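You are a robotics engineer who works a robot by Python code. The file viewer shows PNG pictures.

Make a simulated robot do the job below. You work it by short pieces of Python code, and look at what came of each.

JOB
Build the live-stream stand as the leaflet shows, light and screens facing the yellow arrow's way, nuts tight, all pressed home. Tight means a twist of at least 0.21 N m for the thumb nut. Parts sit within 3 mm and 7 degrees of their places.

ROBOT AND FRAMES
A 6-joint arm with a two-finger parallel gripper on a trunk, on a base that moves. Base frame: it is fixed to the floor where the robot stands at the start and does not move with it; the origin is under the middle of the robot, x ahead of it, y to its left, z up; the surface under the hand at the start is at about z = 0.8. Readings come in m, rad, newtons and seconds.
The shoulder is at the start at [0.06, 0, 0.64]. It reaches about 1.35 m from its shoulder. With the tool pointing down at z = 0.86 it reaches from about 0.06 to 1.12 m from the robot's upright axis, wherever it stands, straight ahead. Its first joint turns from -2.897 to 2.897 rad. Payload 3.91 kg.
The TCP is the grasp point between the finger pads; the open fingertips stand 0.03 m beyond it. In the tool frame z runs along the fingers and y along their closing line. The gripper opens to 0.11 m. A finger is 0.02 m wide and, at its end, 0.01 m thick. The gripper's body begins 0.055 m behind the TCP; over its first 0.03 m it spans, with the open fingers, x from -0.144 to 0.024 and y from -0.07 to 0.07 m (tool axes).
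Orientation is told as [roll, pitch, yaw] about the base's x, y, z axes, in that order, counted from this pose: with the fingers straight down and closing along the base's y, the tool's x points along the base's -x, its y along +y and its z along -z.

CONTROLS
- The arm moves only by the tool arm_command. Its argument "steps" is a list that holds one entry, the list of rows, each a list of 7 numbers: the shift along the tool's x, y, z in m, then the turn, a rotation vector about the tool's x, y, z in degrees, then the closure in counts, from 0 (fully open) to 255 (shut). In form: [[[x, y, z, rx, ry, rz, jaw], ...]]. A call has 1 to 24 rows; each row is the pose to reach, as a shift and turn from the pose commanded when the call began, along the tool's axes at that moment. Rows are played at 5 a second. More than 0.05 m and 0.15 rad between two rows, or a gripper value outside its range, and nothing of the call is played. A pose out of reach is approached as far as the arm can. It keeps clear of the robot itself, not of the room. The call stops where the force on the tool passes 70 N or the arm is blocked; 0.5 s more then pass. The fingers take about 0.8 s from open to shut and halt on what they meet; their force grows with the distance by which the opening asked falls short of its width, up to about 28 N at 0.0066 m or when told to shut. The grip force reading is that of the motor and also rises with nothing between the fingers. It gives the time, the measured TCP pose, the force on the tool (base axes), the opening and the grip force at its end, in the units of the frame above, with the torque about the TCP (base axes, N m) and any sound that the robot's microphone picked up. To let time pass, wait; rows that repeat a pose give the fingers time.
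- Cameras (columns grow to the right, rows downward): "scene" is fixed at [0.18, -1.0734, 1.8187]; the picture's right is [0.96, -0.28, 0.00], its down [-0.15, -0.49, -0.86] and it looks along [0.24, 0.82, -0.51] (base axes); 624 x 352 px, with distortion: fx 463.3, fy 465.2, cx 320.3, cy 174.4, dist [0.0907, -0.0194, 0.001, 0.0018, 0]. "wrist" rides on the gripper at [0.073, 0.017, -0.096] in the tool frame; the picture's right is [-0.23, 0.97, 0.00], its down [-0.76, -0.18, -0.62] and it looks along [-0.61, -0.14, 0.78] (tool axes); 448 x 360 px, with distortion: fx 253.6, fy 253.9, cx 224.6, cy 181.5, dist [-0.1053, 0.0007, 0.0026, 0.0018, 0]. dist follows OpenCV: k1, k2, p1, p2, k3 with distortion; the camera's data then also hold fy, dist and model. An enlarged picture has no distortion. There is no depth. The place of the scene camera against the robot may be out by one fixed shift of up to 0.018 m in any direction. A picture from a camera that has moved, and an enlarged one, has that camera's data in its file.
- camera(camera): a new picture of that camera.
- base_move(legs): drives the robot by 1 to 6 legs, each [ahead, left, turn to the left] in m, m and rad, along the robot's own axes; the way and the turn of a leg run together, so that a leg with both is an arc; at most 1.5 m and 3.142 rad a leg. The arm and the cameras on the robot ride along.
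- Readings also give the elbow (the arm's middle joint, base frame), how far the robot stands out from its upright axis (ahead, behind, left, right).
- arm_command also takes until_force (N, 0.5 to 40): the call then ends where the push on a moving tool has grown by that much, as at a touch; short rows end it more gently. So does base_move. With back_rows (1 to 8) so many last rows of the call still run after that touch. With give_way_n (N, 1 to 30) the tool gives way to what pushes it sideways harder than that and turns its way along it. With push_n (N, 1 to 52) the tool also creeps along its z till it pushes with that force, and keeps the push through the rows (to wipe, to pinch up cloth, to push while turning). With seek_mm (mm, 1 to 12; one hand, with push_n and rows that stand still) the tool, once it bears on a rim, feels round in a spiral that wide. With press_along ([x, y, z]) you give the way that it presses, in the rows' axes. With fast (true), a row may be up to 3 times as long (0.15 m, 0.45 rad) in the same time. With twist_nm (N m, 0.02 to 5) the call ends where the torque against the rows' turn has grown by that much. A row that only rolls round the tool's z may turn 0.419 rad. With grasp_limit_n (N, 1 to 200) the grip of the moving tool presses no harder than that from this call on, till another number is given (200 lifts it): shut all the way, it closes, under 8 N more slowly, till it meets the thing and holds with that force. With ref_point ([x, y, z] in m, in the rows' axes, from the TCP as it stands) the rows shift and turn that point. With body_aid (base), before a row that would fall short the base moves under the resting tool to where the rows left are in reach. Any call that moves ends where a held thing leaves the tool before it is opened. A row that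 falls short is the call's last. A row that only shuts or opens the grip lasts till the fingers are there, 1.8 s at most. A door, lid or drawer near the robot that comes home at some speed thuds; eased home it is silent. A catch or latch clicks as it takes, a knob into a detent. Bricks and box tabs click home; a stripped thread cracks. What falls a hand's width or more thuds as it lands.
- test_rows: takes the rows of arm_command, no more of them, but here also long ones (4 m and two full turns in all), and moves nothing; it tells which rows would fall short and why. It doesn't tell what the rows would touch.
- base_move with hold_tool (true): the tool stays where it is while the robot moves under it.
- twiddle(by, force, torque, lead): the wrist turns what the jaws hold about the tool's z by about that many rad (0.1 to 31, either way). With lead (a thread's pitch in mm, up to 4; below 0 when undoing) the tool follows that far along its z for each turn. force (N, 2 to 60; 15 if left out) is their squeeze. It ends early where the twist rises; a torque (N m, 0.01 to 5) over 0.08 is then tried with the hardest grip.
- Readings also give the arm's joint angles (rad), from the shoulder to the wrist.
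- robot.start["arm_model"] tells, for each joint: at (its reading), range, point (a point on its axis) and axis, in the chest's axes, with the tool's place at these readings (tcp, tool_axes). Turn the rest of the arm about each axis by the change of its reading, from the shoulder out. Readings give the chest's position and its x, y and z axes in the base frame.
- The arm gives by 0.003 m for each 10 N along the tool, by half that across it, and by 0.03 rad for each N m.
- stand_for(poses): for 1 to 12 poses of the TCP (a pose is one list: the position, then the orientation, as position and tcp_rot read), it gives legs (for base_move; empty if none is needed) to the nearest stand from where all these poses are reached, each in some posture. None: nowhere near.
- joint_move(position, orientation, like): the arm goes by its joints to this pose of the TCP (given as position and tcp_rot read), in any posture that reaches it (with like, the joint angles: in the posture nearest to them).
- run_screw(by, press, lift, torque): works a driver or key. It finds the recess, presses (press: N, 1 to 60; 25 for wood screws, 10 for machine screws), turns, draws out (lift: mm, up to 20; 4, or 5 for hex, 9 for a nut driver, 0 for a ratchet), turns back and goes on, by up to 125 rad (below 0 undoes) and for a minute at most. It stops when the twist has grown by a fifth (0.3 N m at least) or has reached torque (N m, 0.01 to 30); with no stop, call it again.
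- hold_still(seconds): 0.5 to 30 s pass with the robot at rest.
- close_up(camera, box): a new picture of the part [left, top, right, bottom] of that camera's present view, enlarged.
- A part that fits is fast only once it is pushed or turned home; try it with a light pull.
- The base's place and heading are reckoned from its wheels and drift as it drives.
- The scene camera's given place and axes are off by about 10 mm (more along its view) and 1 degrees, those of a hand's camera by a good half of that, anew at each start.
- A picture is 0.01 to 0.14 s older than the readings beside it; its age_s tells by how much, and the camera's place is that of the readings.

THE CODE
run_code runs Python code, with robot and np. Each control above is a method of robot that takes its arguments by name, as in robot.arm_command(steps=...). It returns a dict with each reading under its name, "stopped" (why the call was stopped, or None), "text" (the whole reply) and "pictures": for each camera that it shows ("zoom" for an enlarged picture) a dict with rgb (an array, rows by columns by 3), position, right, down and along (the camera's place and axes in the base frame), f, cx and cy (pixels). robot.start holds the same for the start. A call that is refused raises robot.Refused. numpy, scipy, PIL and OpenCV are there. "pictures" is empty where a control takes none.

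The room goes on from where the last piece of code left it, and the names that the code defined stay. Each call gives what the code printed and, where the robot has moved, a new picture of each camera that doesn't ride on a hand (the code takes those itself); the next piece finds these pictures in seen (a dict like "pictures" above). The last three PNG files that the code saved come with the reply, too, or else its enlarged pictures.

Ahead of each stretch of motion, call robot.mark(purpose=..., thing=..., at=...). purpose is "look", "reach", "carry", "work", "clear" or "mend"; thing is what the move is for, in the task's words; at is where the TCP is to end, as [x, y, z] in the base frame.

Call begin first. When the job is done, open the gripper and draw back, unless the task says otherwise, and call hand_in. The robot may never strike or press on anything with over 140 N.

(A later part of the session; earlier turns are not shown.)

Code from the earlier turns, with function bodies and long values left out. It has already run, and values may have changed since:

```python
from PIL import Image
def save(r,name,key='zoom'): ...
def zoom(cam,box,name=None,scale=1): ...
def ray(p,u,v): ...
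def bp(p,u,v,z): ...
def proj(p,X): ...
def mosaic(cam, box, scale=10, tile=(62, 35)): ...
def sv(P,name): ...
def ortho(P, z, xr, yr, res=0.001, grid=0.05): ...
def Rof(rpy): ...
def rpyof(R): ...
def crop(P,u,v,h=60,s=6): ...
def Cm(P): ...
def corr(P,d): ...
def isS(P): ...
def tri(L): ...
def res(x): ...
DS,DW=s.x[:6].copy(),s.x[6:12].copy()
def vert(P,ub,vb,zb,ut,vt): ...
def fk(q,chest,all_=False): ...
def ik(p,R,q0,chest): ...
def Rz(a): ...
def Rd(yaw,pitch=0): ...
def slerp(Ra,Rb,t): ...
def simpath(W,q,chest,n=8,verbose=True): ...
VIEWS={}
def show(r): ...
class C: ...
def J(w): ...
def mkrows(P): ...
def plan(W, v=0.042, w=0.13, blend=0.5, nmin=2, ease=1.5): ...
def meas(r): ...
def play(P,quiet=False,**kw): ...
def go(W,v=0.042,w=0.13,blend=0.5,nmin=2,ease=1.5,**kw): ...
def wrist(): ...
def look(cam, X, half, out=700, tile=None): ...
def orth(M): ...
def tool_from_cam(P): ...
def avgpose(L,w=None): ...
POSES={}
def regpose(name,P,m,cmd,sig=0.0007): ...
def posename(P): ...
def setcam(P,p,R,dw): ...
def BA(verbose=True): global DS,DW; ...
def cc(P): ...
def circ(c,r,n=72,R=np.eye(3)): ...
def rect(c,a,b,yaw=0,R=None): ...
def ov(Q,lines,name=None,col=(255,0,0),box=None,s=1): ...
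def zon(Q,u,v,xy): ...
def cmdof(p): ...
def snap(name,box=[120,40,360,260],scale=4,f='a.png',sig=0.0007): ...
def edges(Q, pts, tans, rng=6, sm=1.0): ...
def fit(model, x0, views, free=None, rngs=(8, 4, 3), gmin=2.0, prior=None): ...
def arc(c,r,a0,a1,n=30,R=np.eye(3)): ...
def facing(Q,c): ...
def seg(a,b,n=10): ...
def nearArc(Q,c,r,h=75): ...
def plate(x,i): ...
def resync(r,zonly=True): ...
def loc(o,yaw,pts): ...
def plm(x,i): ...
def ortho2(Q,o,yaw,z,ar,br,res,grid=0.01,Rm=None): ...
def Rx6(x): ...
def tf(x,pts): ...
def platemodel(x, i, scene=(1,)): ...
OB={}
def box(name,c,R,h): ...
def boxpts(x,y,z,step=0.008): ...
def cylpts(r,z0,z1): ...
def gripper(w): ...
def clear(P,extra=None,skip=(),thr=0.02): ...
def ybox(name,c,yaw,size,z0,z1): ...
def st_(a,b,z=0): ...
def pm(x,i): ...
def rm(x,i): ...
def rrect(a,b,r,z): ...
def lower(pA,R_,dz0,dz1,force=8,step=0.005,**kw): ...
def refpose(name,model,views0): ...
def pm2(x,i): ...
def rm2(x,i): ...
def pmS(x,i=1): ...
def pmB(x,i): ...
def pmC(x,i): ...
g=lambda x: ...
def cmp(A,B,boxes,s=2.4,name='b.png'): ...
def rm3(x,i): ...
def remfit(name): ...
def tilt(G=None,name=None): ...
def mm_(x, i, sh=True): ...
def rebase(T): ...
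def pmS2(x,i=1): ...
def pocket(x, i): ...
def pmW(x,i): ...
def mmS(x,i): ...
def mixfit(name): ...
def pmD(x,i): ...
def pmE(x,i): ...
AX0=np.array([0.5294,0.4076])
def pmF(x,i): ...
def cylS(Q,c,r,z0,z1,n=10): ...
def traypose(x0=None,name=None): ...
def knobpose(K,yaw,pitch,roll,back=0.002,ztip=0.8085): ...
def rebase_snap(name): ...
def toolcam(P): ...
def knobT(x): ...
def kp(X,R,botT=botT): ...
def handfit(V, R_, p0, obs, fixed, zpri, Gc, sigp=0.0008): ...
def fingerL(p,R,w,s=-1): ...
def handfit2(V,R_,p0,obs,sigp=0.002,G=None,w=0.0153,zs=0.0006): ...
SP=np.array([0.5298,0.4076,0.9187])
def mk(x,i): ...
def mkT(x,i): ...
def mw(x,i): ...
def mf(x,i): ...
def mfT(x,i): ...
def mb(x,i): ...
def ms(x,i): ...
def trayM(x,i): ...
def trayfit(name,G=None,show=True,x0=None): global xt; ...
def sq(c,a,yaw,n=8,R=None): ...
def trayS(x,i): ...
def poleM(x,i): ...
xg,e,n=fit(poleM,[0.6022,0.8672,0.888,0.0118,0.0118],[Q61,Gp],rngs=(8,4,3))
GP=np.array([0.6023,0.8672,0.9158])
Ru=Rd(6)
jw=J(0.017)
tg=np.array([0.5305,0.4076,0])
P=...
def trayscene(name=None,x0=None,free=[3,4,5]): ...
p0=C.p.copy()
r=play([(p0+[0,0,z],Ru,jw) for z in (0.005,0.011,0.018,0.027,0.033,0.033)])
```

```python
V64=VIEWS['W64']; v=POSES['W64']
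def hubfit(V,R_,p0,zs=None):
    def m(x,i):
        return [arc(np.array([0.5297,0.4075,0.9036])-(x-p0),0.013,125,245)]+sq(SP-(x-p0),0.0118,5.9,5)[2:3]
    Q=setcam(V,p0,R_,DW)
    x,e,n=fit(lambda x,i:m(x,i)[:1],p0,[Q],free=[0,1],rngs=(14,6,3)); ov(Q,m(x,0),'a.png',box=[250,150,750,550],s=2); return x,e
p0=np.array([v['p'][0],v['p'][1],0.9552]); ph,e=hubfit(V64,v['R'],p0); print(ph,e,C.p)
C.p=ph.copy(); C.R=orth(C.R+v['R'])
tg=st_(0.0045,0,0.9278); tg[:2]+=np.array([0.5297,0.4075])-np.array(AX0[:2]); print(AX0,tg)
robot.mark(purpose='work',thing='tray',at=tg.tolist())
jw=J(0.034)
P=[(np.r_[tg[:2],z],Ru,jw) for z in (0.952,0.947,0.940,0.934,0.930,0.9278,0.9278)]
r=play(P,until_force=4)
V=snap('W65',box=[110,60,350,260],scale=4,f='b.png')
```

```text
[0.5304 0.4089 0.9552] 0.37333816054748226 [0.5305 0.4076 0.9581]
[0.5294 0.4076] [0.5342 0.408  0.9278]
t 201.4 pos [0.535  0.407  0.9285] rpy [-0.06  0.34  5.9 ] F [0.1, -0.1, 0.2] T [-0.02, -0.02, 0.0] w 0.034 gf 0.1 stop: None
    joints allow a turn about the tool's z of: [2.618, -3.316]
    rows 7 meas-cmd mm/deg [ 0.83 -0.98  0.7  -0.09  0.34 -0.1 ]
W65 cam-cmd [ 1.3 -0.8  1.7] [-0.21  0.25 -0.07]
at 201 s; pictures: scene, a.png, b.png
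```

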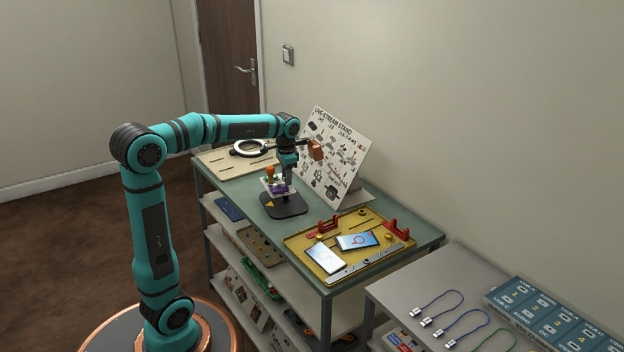

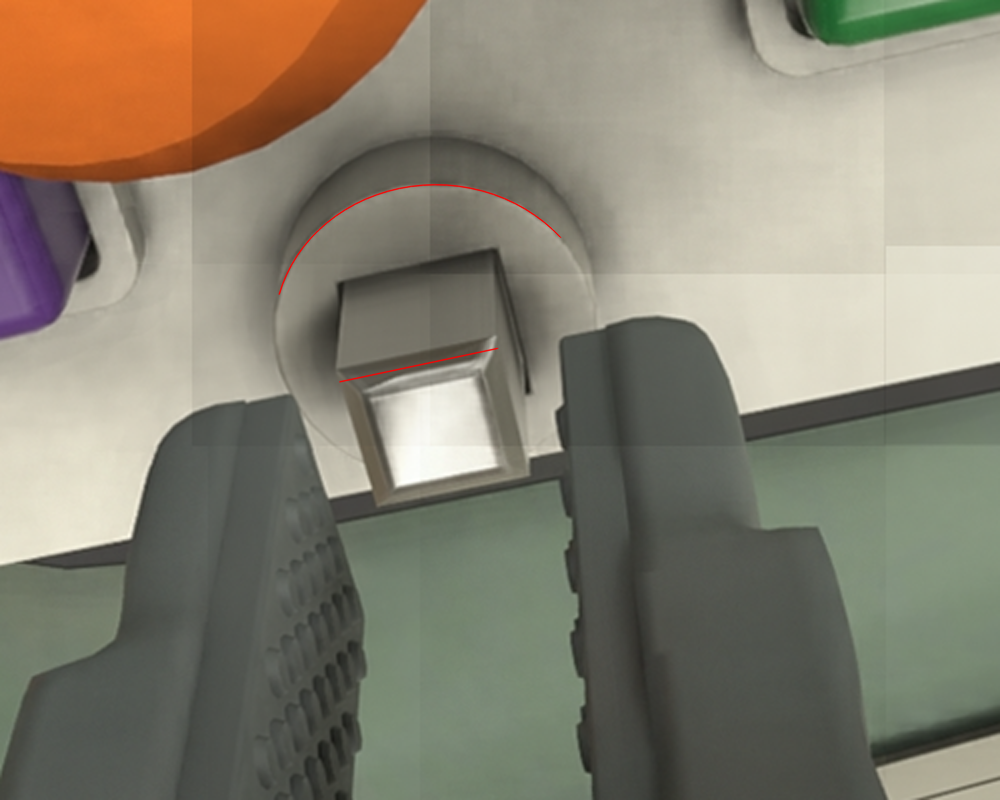

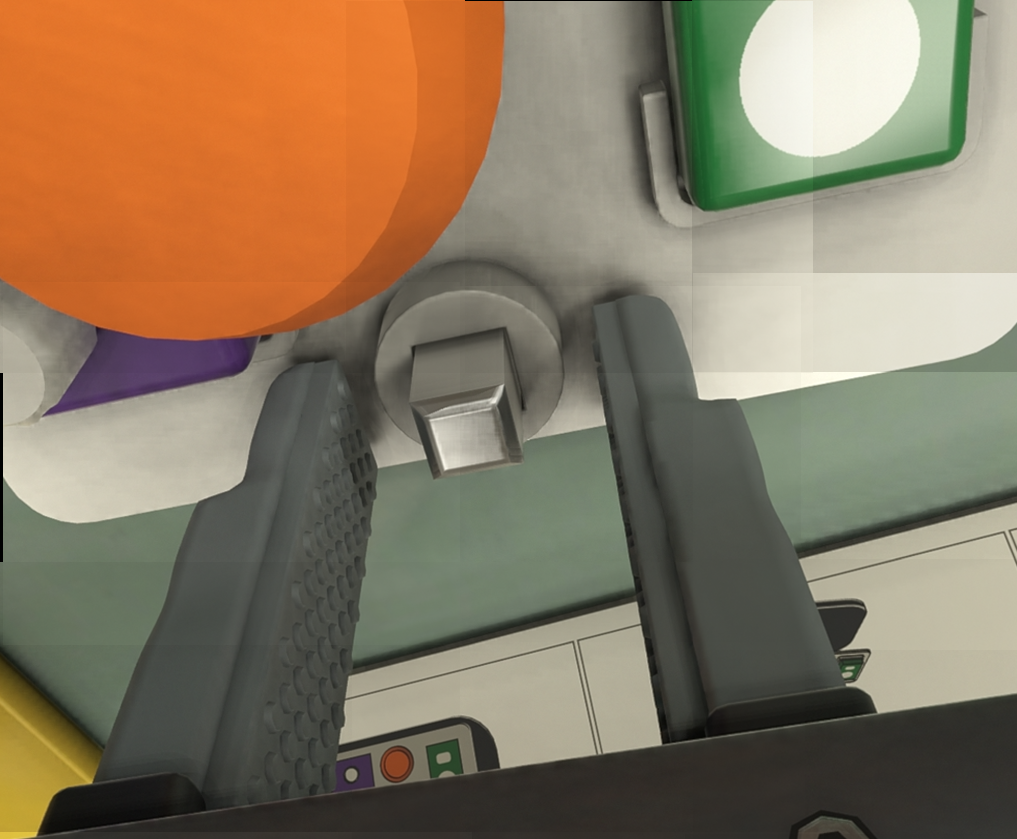

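```python
v=POSES['W65']; ph,e=hubfit(VIEWS['W65'],v['R'],np.array([v['p'][0],v['p'][1],0.9287])); hubT=v['R'].T@(np.array([0.5297,0.4075,0.9036])-ph); print(ph,e,hubT)
dy=hubT[1]+0.0003   # held things read -0.3 mm in this camera when centred
print('shift',dy)
p1=C.p+C.R[:,1]*dy-[0,0,0.001]
r=play([(p1,C.R,jw),(p1,C.R,255)],grasp_limit_n=18)
p0=C.p.copy()
r=play([(p0+[0,0,z],C.R,255) for z in np.arange(0.0006,0.0031,0.0006)]+[(p0+[0,0,0.003],C.R,255)],until_force=5)
V=snap('W66',box=[110,60,350,260],scale=4,f='a.png'); x=trayscene('b.png')
```

```text
[0.535  0.4082 0.9287] 0.25658259108414205 [ 0.0052 -0.0001  0.0251]
shift 0.0002386939727003764
t 202.8 pos [0.5348 0.4068 0.9282] rpy [-0.06  0.23  5.9 ] F [-3.6, 0.7, 1.5] T [-0.01, 0.03, 0.01] w 0.0247 gf 17.3 stop: None
    joints allow a turn about the tool's z of: [2.618, -3.316]
    rows 2 meas-cmd mm/deg [ 0.65 -1.42  1.4  -0.08  0.22 -0.1 ]
t 204.6 pos [0.5347 0.4069 0.9282] rpy [-0.06  0.23  5.9 ] F [0.9, 0.4, 0.9] T [0.03, 0.0, 0.01] w 0.0247 gf 16.6 stop: stopped in row 6: the force on the tool changed by as much as was asked; the commanded pose now lies on the row's line, as far along as the tool got
    joints allow a turn about the tool's z of: [2.618, -3.316] | stopped in row 6: the force on the tool changed by as much as was asked; the commanded pose now lies on the row's line, as far along as the tool got
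    rows 6 meas-cmd mm/deg [ 0.55 -1.32 -1.6  -0.08  0.22 -0.1 ]
W66 cam-cmd [ 0.9 -1.1 -0.6] [-0.14  0.16 -0.08]
tray [ 0.8877 -0.2126  5.9467] 0.608343380267155
at 205 s; pictures: scene, a.png, b.png
```

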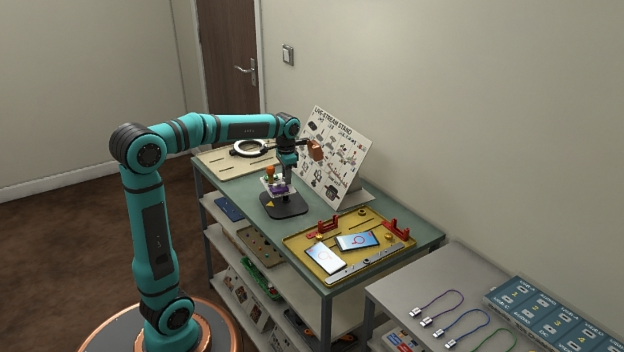

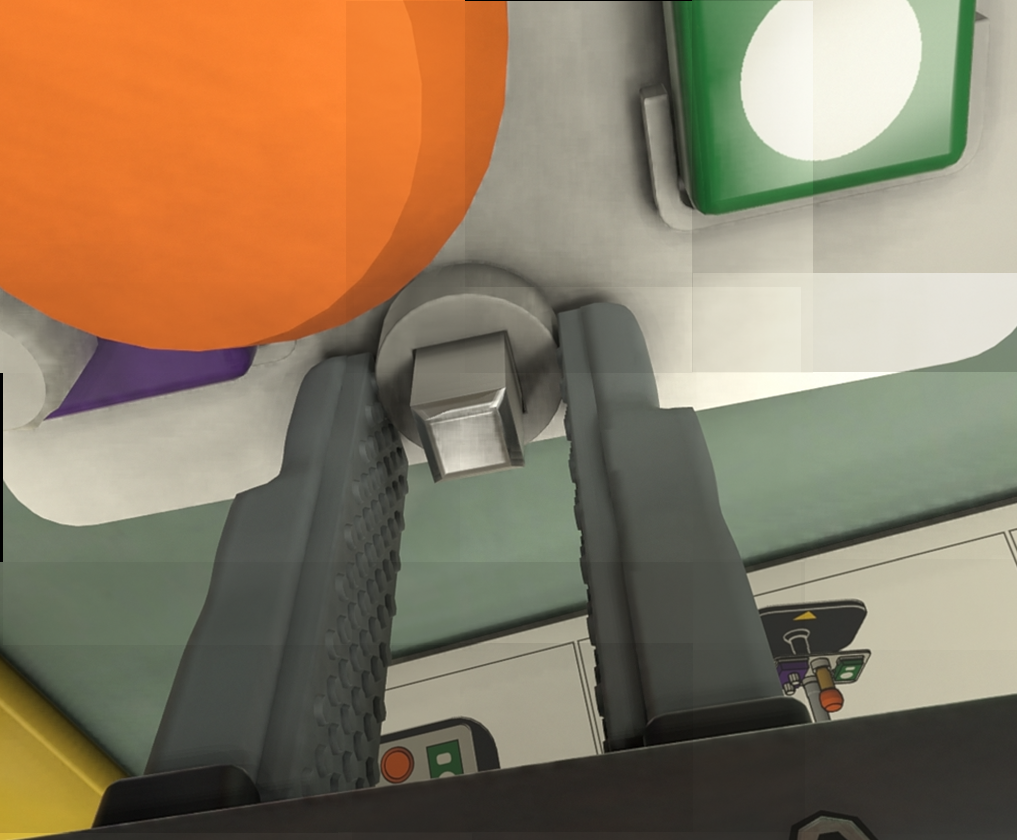

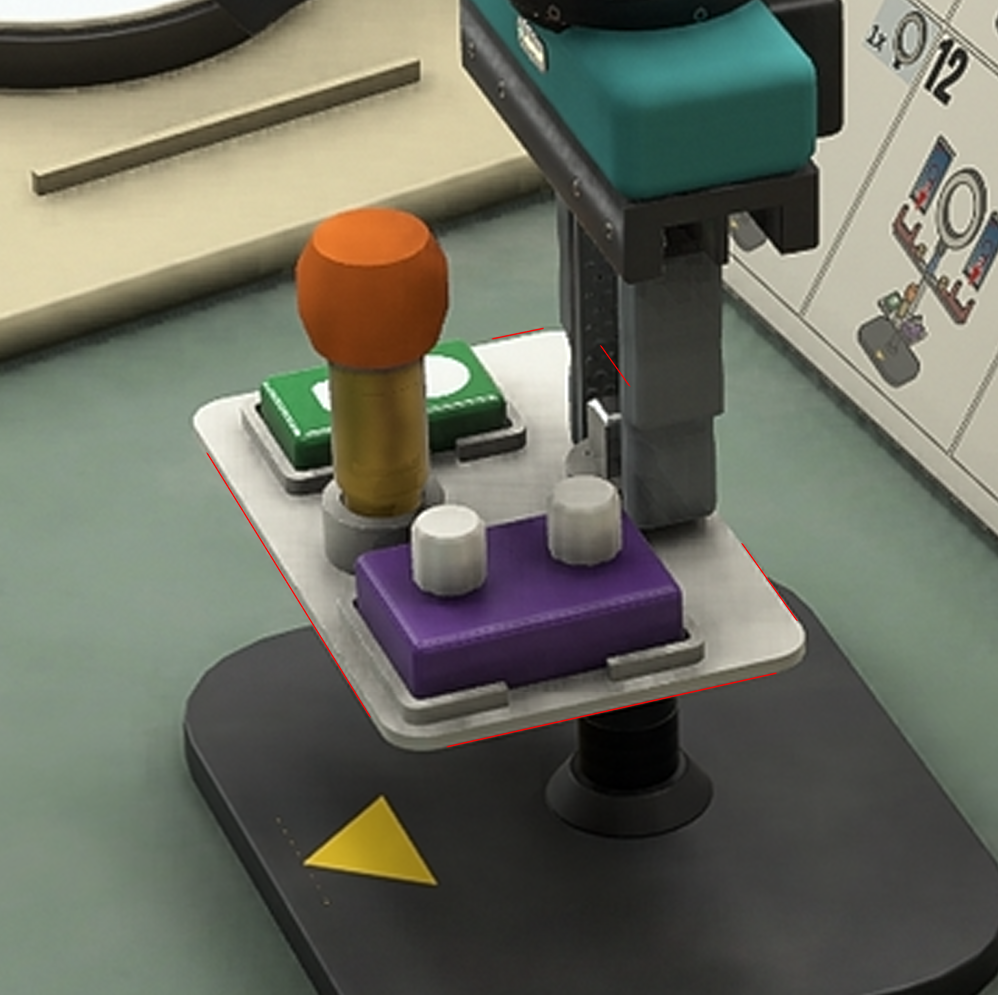

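```python
C.p=np.array([0.5350,0.4082,0.9280])
robot.mark(purpose='clear',thing='tray',at=[0.535,0.41,0.97])
r=play([(C.p,C.R,J(0.034))],grasp_limit_n=200)
RG_=Rd(18); pG=np.array([GP[0],GP[1],0.8878+0.03+0.002]); hov=pG+[0,0,0.036]; jw=J(0.028)
W=[(C.p+[0,0,0.04],None,J(0.034)),([0.545,0.50,1.0],None,jw),([0.55,0.72,0.995],RG_,jw),(hov+[-0.004,-0.012,0.016],RG_,jw)]
P=plan(W,blend=0.5)+[(hov+[-0.001,-0.004,0.008],RG_,jw),(hov+[0,-0.001,0.002],RG_,jw),(hov,RG_,jw),(hov,RG_,jw)]; clear(P,thr=0.025)
robot.mark(purpose='reach',thing='grey pole',at=pG.tolist())
r=play(P)
V=snap('W67',box=[110,60,350,260],scale=4,f=None); Q=setcam(V,C.p,POSES['W67']['R'],DW)
ov(Q,poleM(xg,0)+sq([xg[0],xg[1],0.916],0.009,18)+sq([xg[0],xg[1],0.888],0.012,18),'a.png',box=[0,0,650,450],s=1.6)
x=trayscene('b.png')
```

```text
t 205.4 pos [0.5348 0.4068 0.9286] rpy [-0.06  0.23  5.9 ] F [0.0, 0.8, 0.3] T [0.03, 0.01, 0.0] w 0.0335 gf 0.0 stop: None
    mean force: [0.27, -0.1, 0.22] | joints allow a turn about the tool's z of: [2.618, -3.316]
    rows 1 meas-cmd mm/deg [-0.2  -1.4   0.6  -0.08  0.22 -0.1 ]
rows 18 clear: {'fingers-plate': (17, 0), 'fingers-black': (3, 0), 'fingers-remote': (13, 0), 'fingers-mixer': (5, 0), 'fingers-knob1': (14, 0), 'fingers-grey': (10, 16)}
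   end q [-0.92  0.57  1.    0.    1.57  0.6 ] max step 0.10 err 0.0000 margin 0.42
t 210.0 pos [0.6036 0.8658 0.9547] rpy [-0.11  0.34 17.82] F [0.0, 0.4, -0.6] T [-0.01, 0.05, 0.0] w 0.0283 gf 0.2 stop: None
    joints allow a turn about the tool's z of: [2.269, -3.491]
    rows 18 meas-cmd mm/deg [ 1.3  -1.4  -1.1  -0.21  0.29 -0.18]
W67 cam-cmd [ 2.6 -1.9 -0.8] [-0.24  0.35 -0.31]
tray [ 0.7912 -0.2899  5.9509] 0.7943126957203083
at 210 s; pictures: scene, a.png, b.png
```

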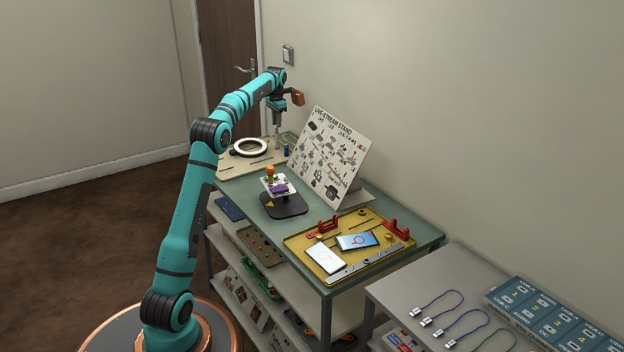

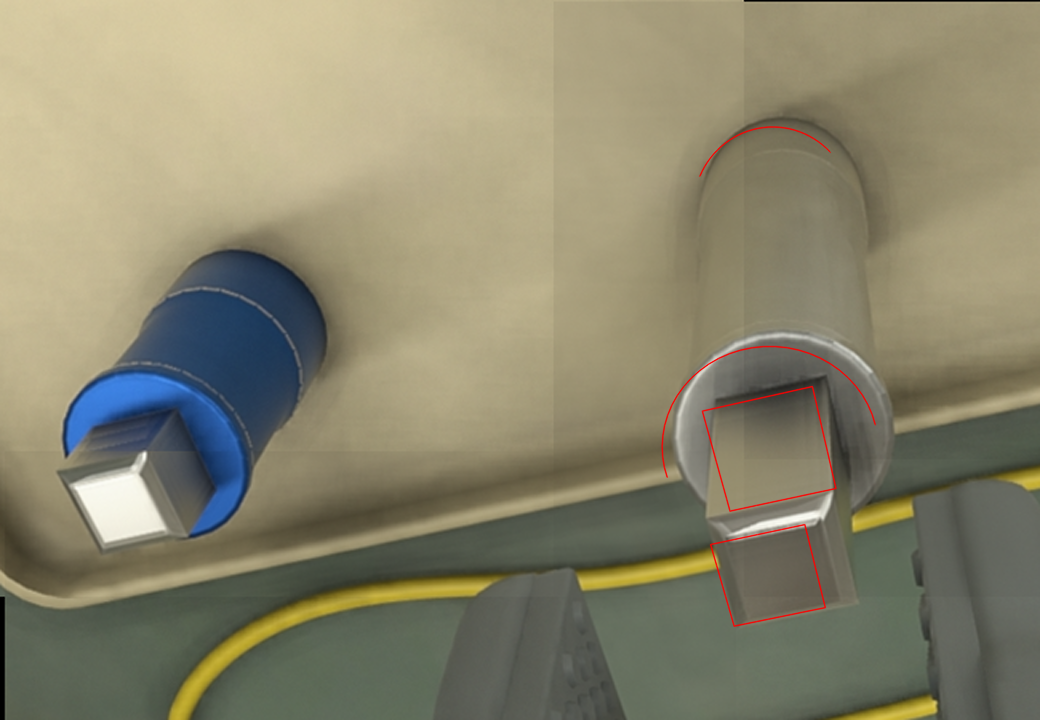

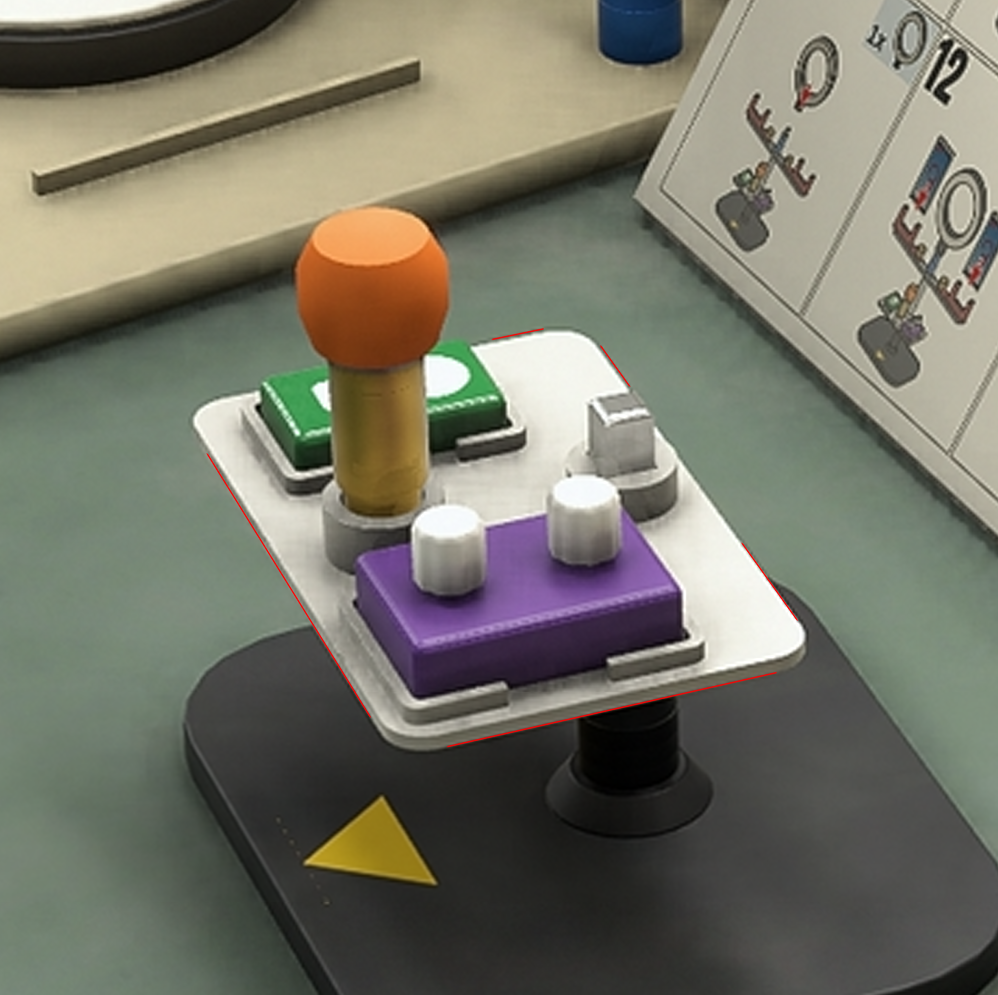

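```python
v=POSES['W67']; p0=np.array([v['p'][0],v['p'][1],0.9548]); Q=setcam(VIEWS['W67'],p0,v['R'],DW)
x,e,n=fit(lambda x,i:poleM(x,0),xg,[Q],free=[0,1],rngs=(10,5,3)); d=x[:2]-xg[:2]; print(d,e)
ph=p0-np.r_[d,0]; print(ph,C.p)
C.p=ph.copy(); C.R=orth(C.R+v['R'])
P=[(np.r_[pG[:2],z],RG_,J(0.024)) for z in (0.951,0.944,0.935,0.927,0.922,pG[2],pG[2])]
r=play(P,until_force=5)
V=snap('W68',box=[110,60,350,260],scale=4,f=None); v=POSES['W68']; p0=np.array([v['p'][0],v['p'][1],pG[2]]); Q=setcam(V,p0,v['R'],DW)
x,e,n=fit(lambda x,i:poleM(x,0),xg,[Q],free=[0,1],rngs=(10,5,3)); print('pole in tool',v['R'].T@(np.r_[x[:2],0.8878]-p0),e)
ov(Q,poleM(x,0)+sq([x[0],x[1],0.916],0.009,18)+sq([x[0],x[1],0.888],0.012,18),'a.png',box=[200,100,750,600],s=1.8)
```

```text
[ 0.0001 -0.0003] 0.2737189836251245
[0.6041 0.8659 0.9548] [0.6023 0.8672 0.9558]
t 212.0 pos [0.6007 0.868  0.9206] rpy [ 0.29  0.29 17.76] F [-0.9, 0.0, -0.5] T [0.04, 0.02, -0.04] w 0.0244 gf 0.0 stop: None
    joints allow a turn about the tool's z of: [2.269, -3.491]
    rows 7 meas-cmd mm/deg [-1.6   0.8   0.8   0.18  0.36 -0.24]
W68 cam-cmd [-0.9 -0.5  1.3] [ 0.14  0.2  -0.35]
pole in tool [-0.0022 -0.0002  0.032 ] 0.7121759094457487
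at 212 s; pictures: scene, a.png
```

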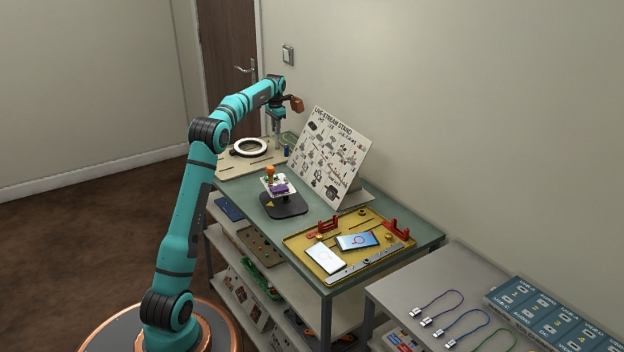

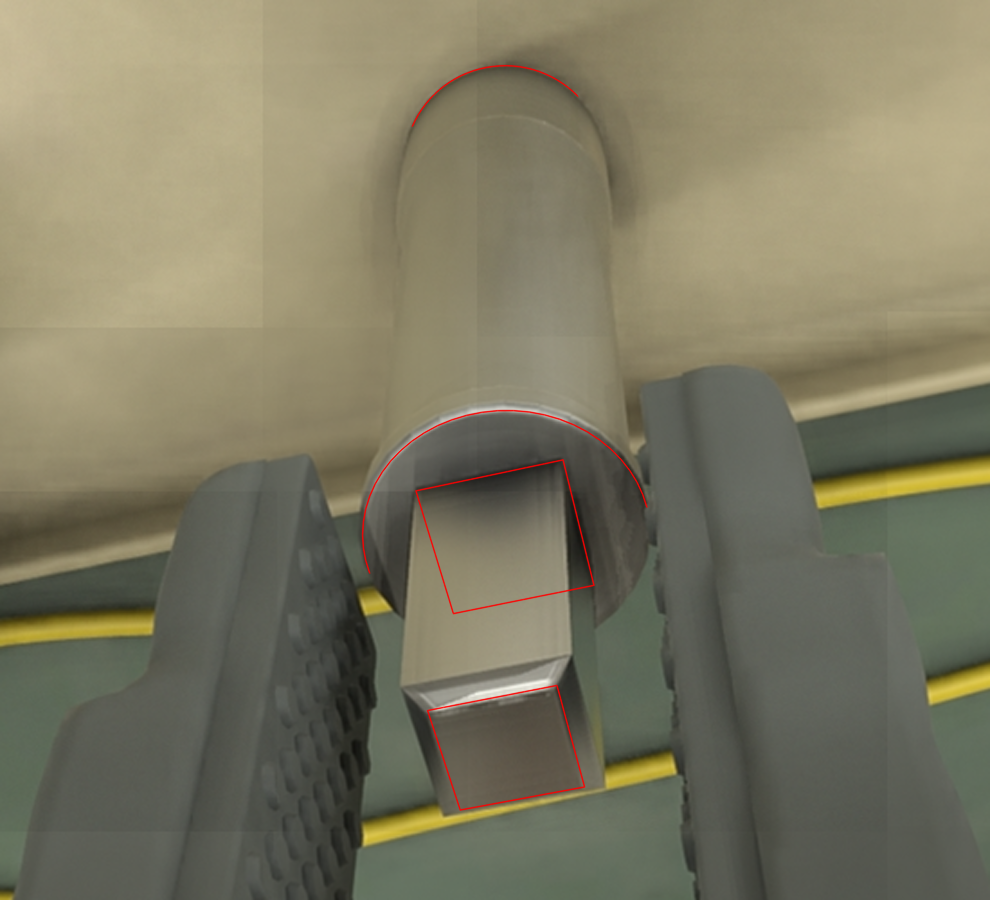

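```python
r=play([(C.p,C.R,255)])
gT=np.array([-0.0022,-0.0003,0.032]); gB=gT+[0,0,0.0838]
held=np.vstack([circ(gT+[0,0,z],0.012,10) for z in np.linspace(0,0.0838,6)])
del OB['grey']
Ru=Rd(5.9); hov=kp([0.5297,0.4075,0.9187+0.010],Ru,gB)
p0=C.p.copy()
W=[(p0+[0,0,0.035],None,255),(p0+[-0.03,-0.03,0.10],None,255),([0.545,0.52,1.07],Ru,255),(hov+[0.001,0.010,0.014],Ru,255)]
P=[(p0+[0,0,0.004],C.R,255),(p0+[0,0,0.014],C.R,255)]
sp=C.p.copy(); C.p=p0+[0,0,0.014]; P+=plan(W,blend=0.35); C.p=sp
P+=[(hov+[0,0.004,0.007],Ru,255),(hov+[0,0.001,0.002],Ru,255),(hov,Ru,255),(hov,Ru,255)]
clear(P,extra={'w':0.012,'held':held},thr=0.025)
robot.mark(purpose='carry',thing='grey pole',at=kp([0.5297,0.4075,0.9036],Ru,gB).tolist())
r=play(P)
V=snap('W69',box=[110,20,350,240],scale=4,f='a.png')
G=look('scene',st_(0,0,0.965),28,1000); sv(G,'b.png')
```

```text
t 212.5 pos [0.6005 0.8683 0.9207] rpy [ 0.17  0.4  17.76] F [-0.6, -1.0, 0.2] T [-0.01, -0.02, 0.03] w 0.011 gf 28.1 stop: None
    mean force: [-0.23, -0.02, 0.26] | joints allow a turn about the tool's z of: [2.269, -3.491]
    rows 1 meas-cmd mm/deg [-1.8   1.1   0.9   0.04  0.43 -0.24]
rows 21 clear: {'held-table': (4, 0), 'held-black': (10, 19), 'held-mixer': (18, 19)}
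   end q [-0.5  -0.09  1.72 -0.    1.52  0.39] max step 0.08 err 0.0000 margin 0.38
t 216.9 pos [0.5264 0.4074 1.044 ] rpy [-0.23  0.23  5.96] F [-1.2, 0.5, -0.1] T [0.03, 0.06, 0.0] w 0.011 gf 28.3 stop: None
    joints allow a turn about the tool's z of: [2.618, -3.316]
    rows 21 meas-cmd mm/deg [-1.08 -0.17 -0.5  -0.25  0.2   0.06]
W69 cam-cmd [-0.5 -0.9 -0.3] [-0.27  0.27  0.03]
at 217 s; pictures: scene, a.png, b.png
```

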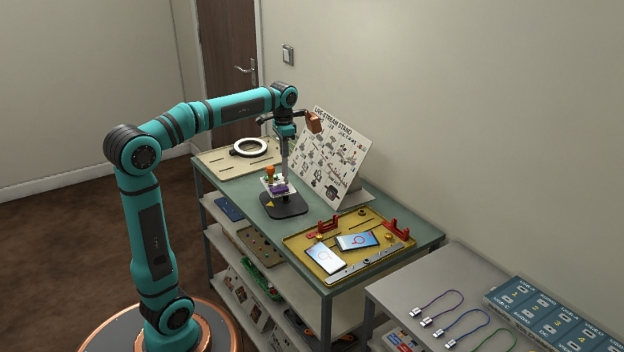

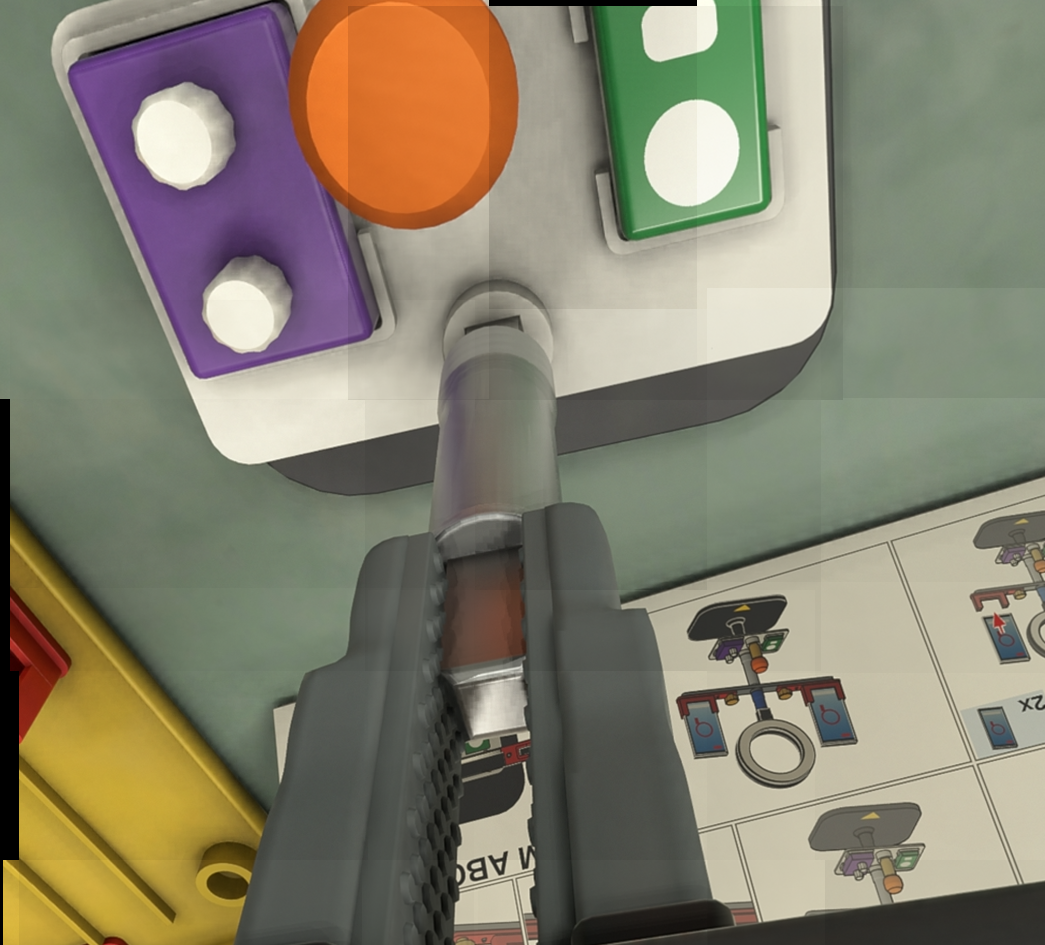

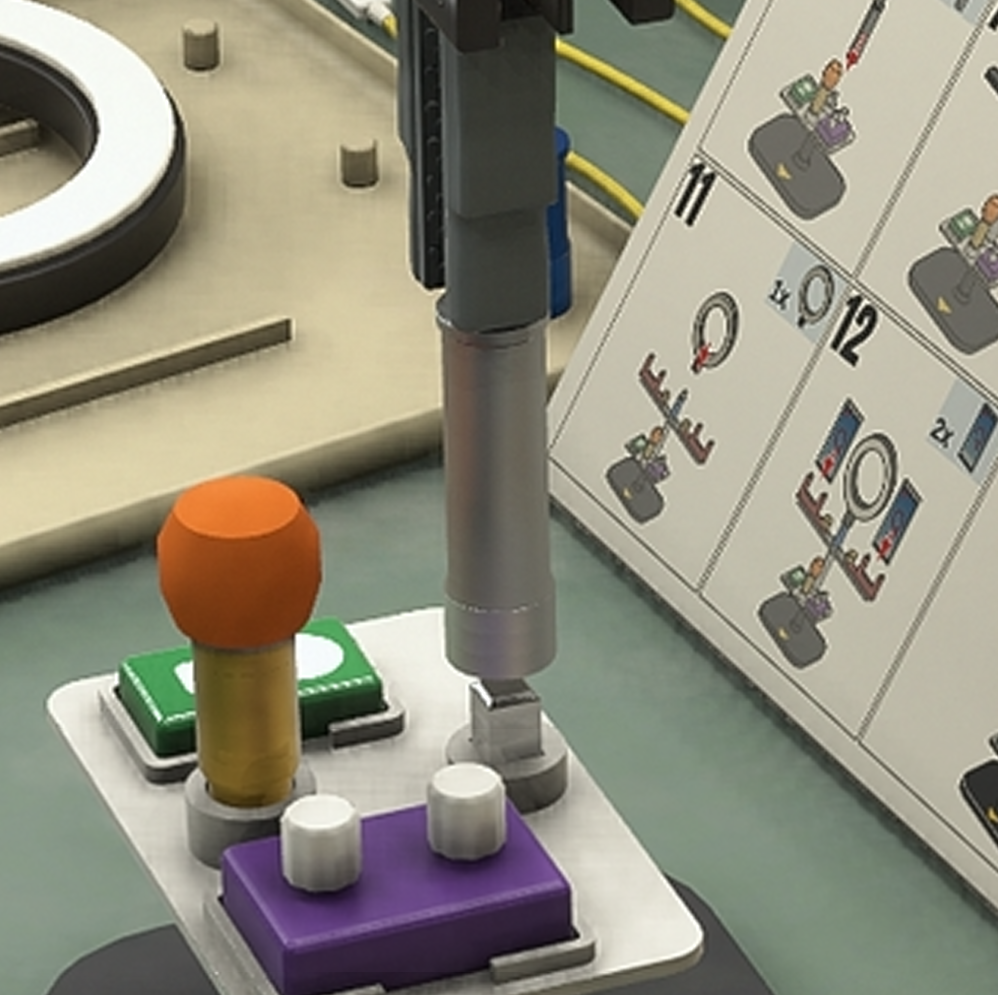

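```python
HUB=np.array([0.5297,0.4075,0.9036])
def polealign(name,G,zb,L,rb=0.0119,ref=None,rr=0.013,show=True,rt=0.0108):
    V=VIEWS[name]; v=POSES[name]; Gc=cc(G); ref=HUB if ref is None else ref
    Q0=setcam(V,v['p'],v['R'],DW)
    x,e1,n=fit(lambda x,i:[arc(x[:3],rr,110,260)],ref,[Q0],free=[0,1],rngs=(8,4,3)); ph=v['p']-(x-ref); Q=setcam(V,ph,v['R'],DW)
    xs,e2,n=fit(lambda x,i:cylS(Gc,x,rr,ref[2]-0.006,ref[2]-0.001,5),ref,[Gc],free=[0],rngs=(5,3)); 
    def m(x,i):
        b=np.array(x[:3]); ax=np.array([x[3],x[4],1.0]); Q_=Q if i==0 else Gc
        a=np.radians(facing(Q_,b)); t=np.array([-np.sin(a),np.cos(a),0])
        L_=[seg(b+ax*0.002+s*rb*t,b+ax*0.014+s*rb*t,6) for s in(-1,1)]+[nearArc(Q_,b,rb,60)]
        L_+=[seg(b+ax*0.02+s*rt*t,b+ax*(L-0.012)+s*rt*t,14) for s in(-1,1)]
        return L_
    x,e3,n=fit(m,np.r_[ref[:2],zb,0,0],[Q,Gc],rngs=(8,4,3))
    print('hand',ph,'ref in scene dx',round((xs[0]-ref[0])*1000,2),'foot-ref mm',np.round((x[:3]-ref)*1000,2),'tilt deg',np.round(np.degrees(x[3:]),2),e1,e2,e3)
    if show:
        u=proj(Q,x[:3])[0].astype(int); ov(Q,m(x,0)+[circ(ref,rr)],'a.png',box=[max(u[0]-170,0),max(u[1]-130,0),u[0]+170,u[1]+230],s=2.5)
        u=proj(Gc,x[:3])[0].astype(int); ov(Gc,m(x,1)+[circ(ref,rr)],'b.png',box=[max(u[0]-200,0),max(u[1]-380,0),u[0]+200,u[1]+180],s=1.7)
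    return ph,x
ph,xp=polealign('W69',G,0.9285,0.0838)
```

```text
hand [0.5263 0.4078 1.0441] ref in scene dx -0.17 foot-ref mm [-0.89 -0.11 23.63] tilt deg [ 0.25 -0.04] 0.2596621311169048 0.749983773182249 0.4659957804844452
at 217 s; pictures: a.png, b.png
```

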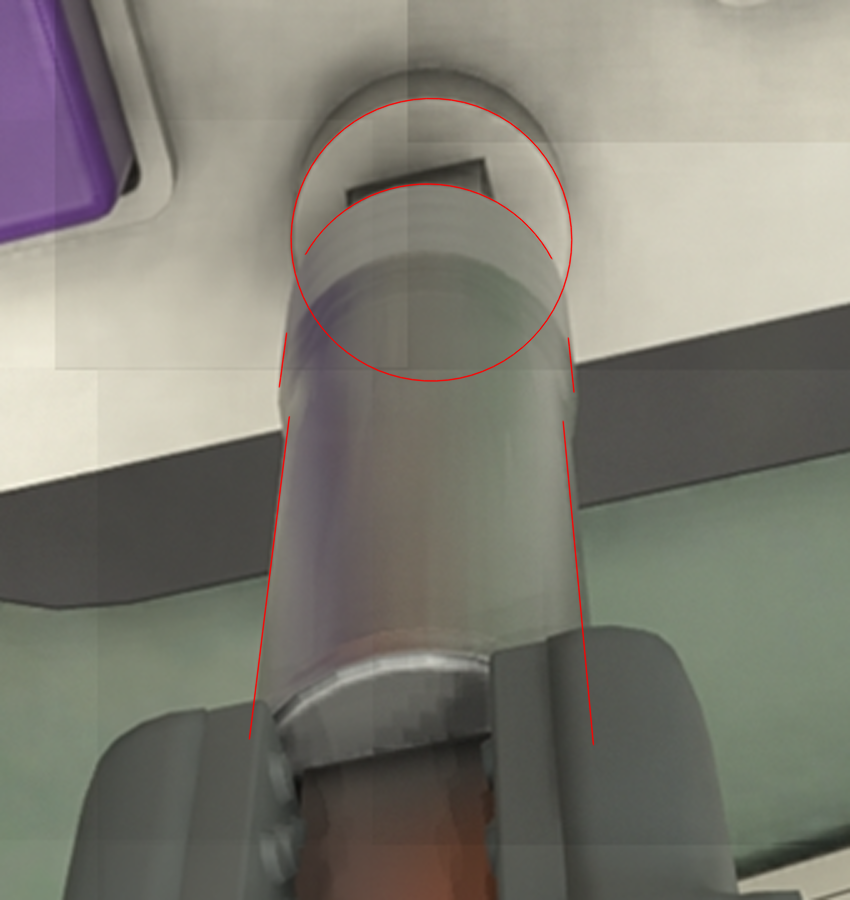

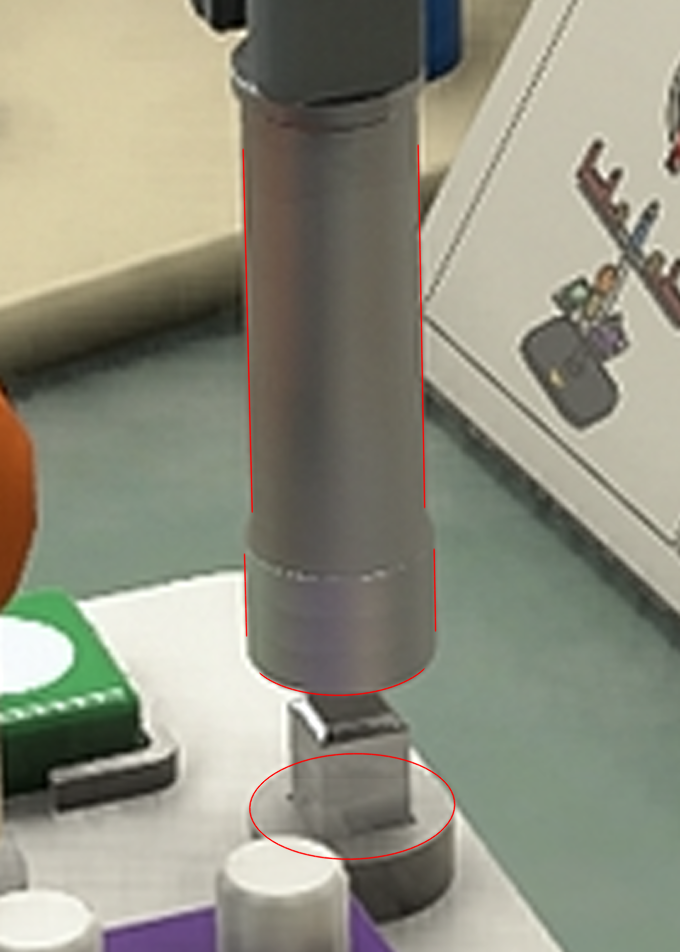

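```python
p0=C.p.copy(); robot.mark(purpose='work',thing='grey pole',at=(p0+[0.0007,0,-0.0236]).tolist())
P=[(p0+[0.0007,0.0001,-d],Ru,255) for d in [0.003,0.006,0.008,0.010,0.013,0.016,0.019,0.021,0.023,0.025,0.027,0.029,0.031,0.033,0.035]]
r=play(P,until_force=16)
if r['stopped']: print(resync(r,True),'dz',p0[2]-C.p[2])
V=snap('W70',box=[110,20,350,240],scale=4,f='a.png')
G=look('scene',st_(0,0,0.94),24,1000); sv(G,'b.png')
```

```text
t 220.3 pos [0.5279 0.4061 1.0214] rpy [0.06 0.29 5.9 ] F [-1.3, -0.1, 0.8] T [-0.06, 0.07, 0.0] w 0.011 gf 27.7 stop: stopped in row 15: the force on the tool changed by as much as was asked; the commanded pose now lies on the row's line, as far along as the tool got
    joints allow a turn about the tool's z of: [2.618, -3.316] | heard: snap | stopped in row 15: the force on the tool changed by as much as was asked; the commanded pose now lies on the row's line, as far along as the tool got
    rows 15 meas-cmd mm/deg [-0.28 -1.57 11.9   0.03  0.29  0.  ]
[0.5279 0.4059 1.0214] dz 0.023367804262793612
W70 cam-cmd [-0.2 -1.9  0.2] [-0.05  0.36 -0.06]
at 220 s; pictures: scene, a.png, b.png
```

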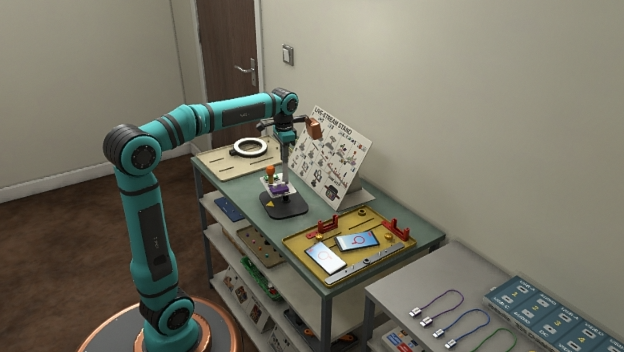

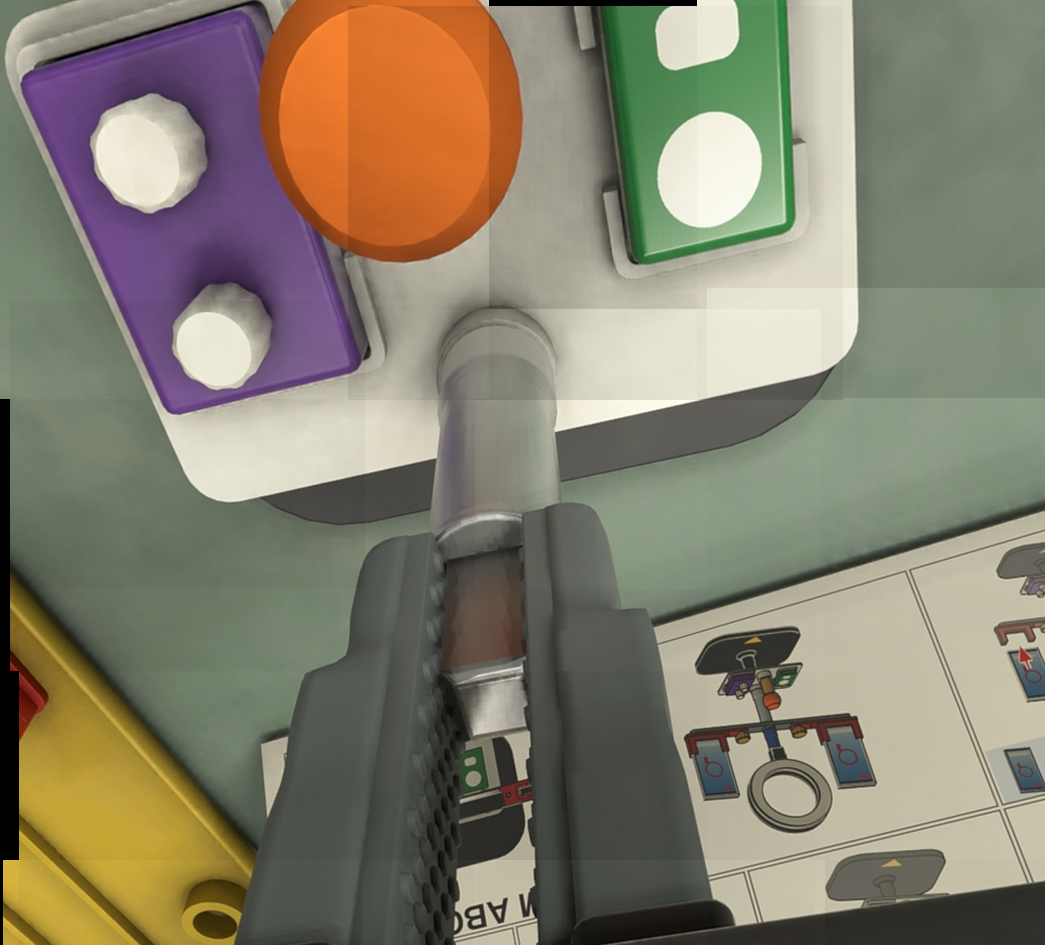

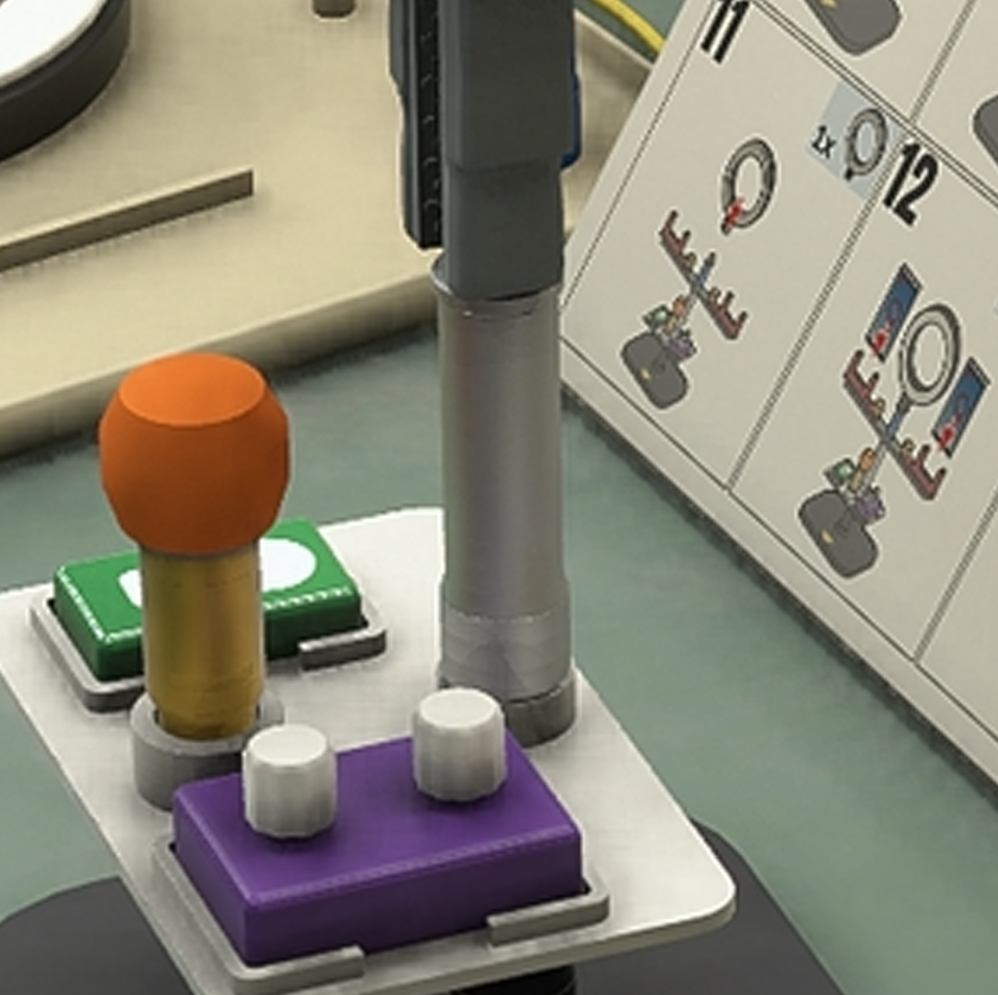

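```python
p0=C.p.copy()
r=play([(p0+[0,0,z],C.R,255) for z in np.arange(0.0006,0.0037,0.0006)],until_force=4.5)
if r['stopped']: print(resync(r,False))
GB=mosaic('scene',[310,215,425,295],9,tile=(62,35)); sv(GB,'a.png'); GBc=cc(GB)
Image.fromarray(ortho(GBc,0.812,(0.5,0.9),(-0.11,0.2),0.0003,0.05)).save('b.png')
```

```text
t 222.0 pos [0.5275 0.4062 1.0214] rpy [0.06 0.17 5.9 ] F [0.2, 0.3, -2.8] T [-0.03, 0.01, 0.01] w 0.011 gf 28.4 stop: stopped in row 6: the force on the tool changed by as much as was asked; the commanded pose now lies on the row's line, as far along as the tool got
    joints allow a turn about the tool's z of: [2.618, -3.316] | stopped in row 6: the force on the tool changed by as much as was asked; the commanded pose now lies on the row's line, as far along as the tool got
    rows 6 meas-cmd mm/deg [-0.68 -1.47 -3.33  0.04  0.18  0.  ]
[0.5279 0.4066 1.022 ]
at 222 s; pictures: scene, a.png, b.png
```

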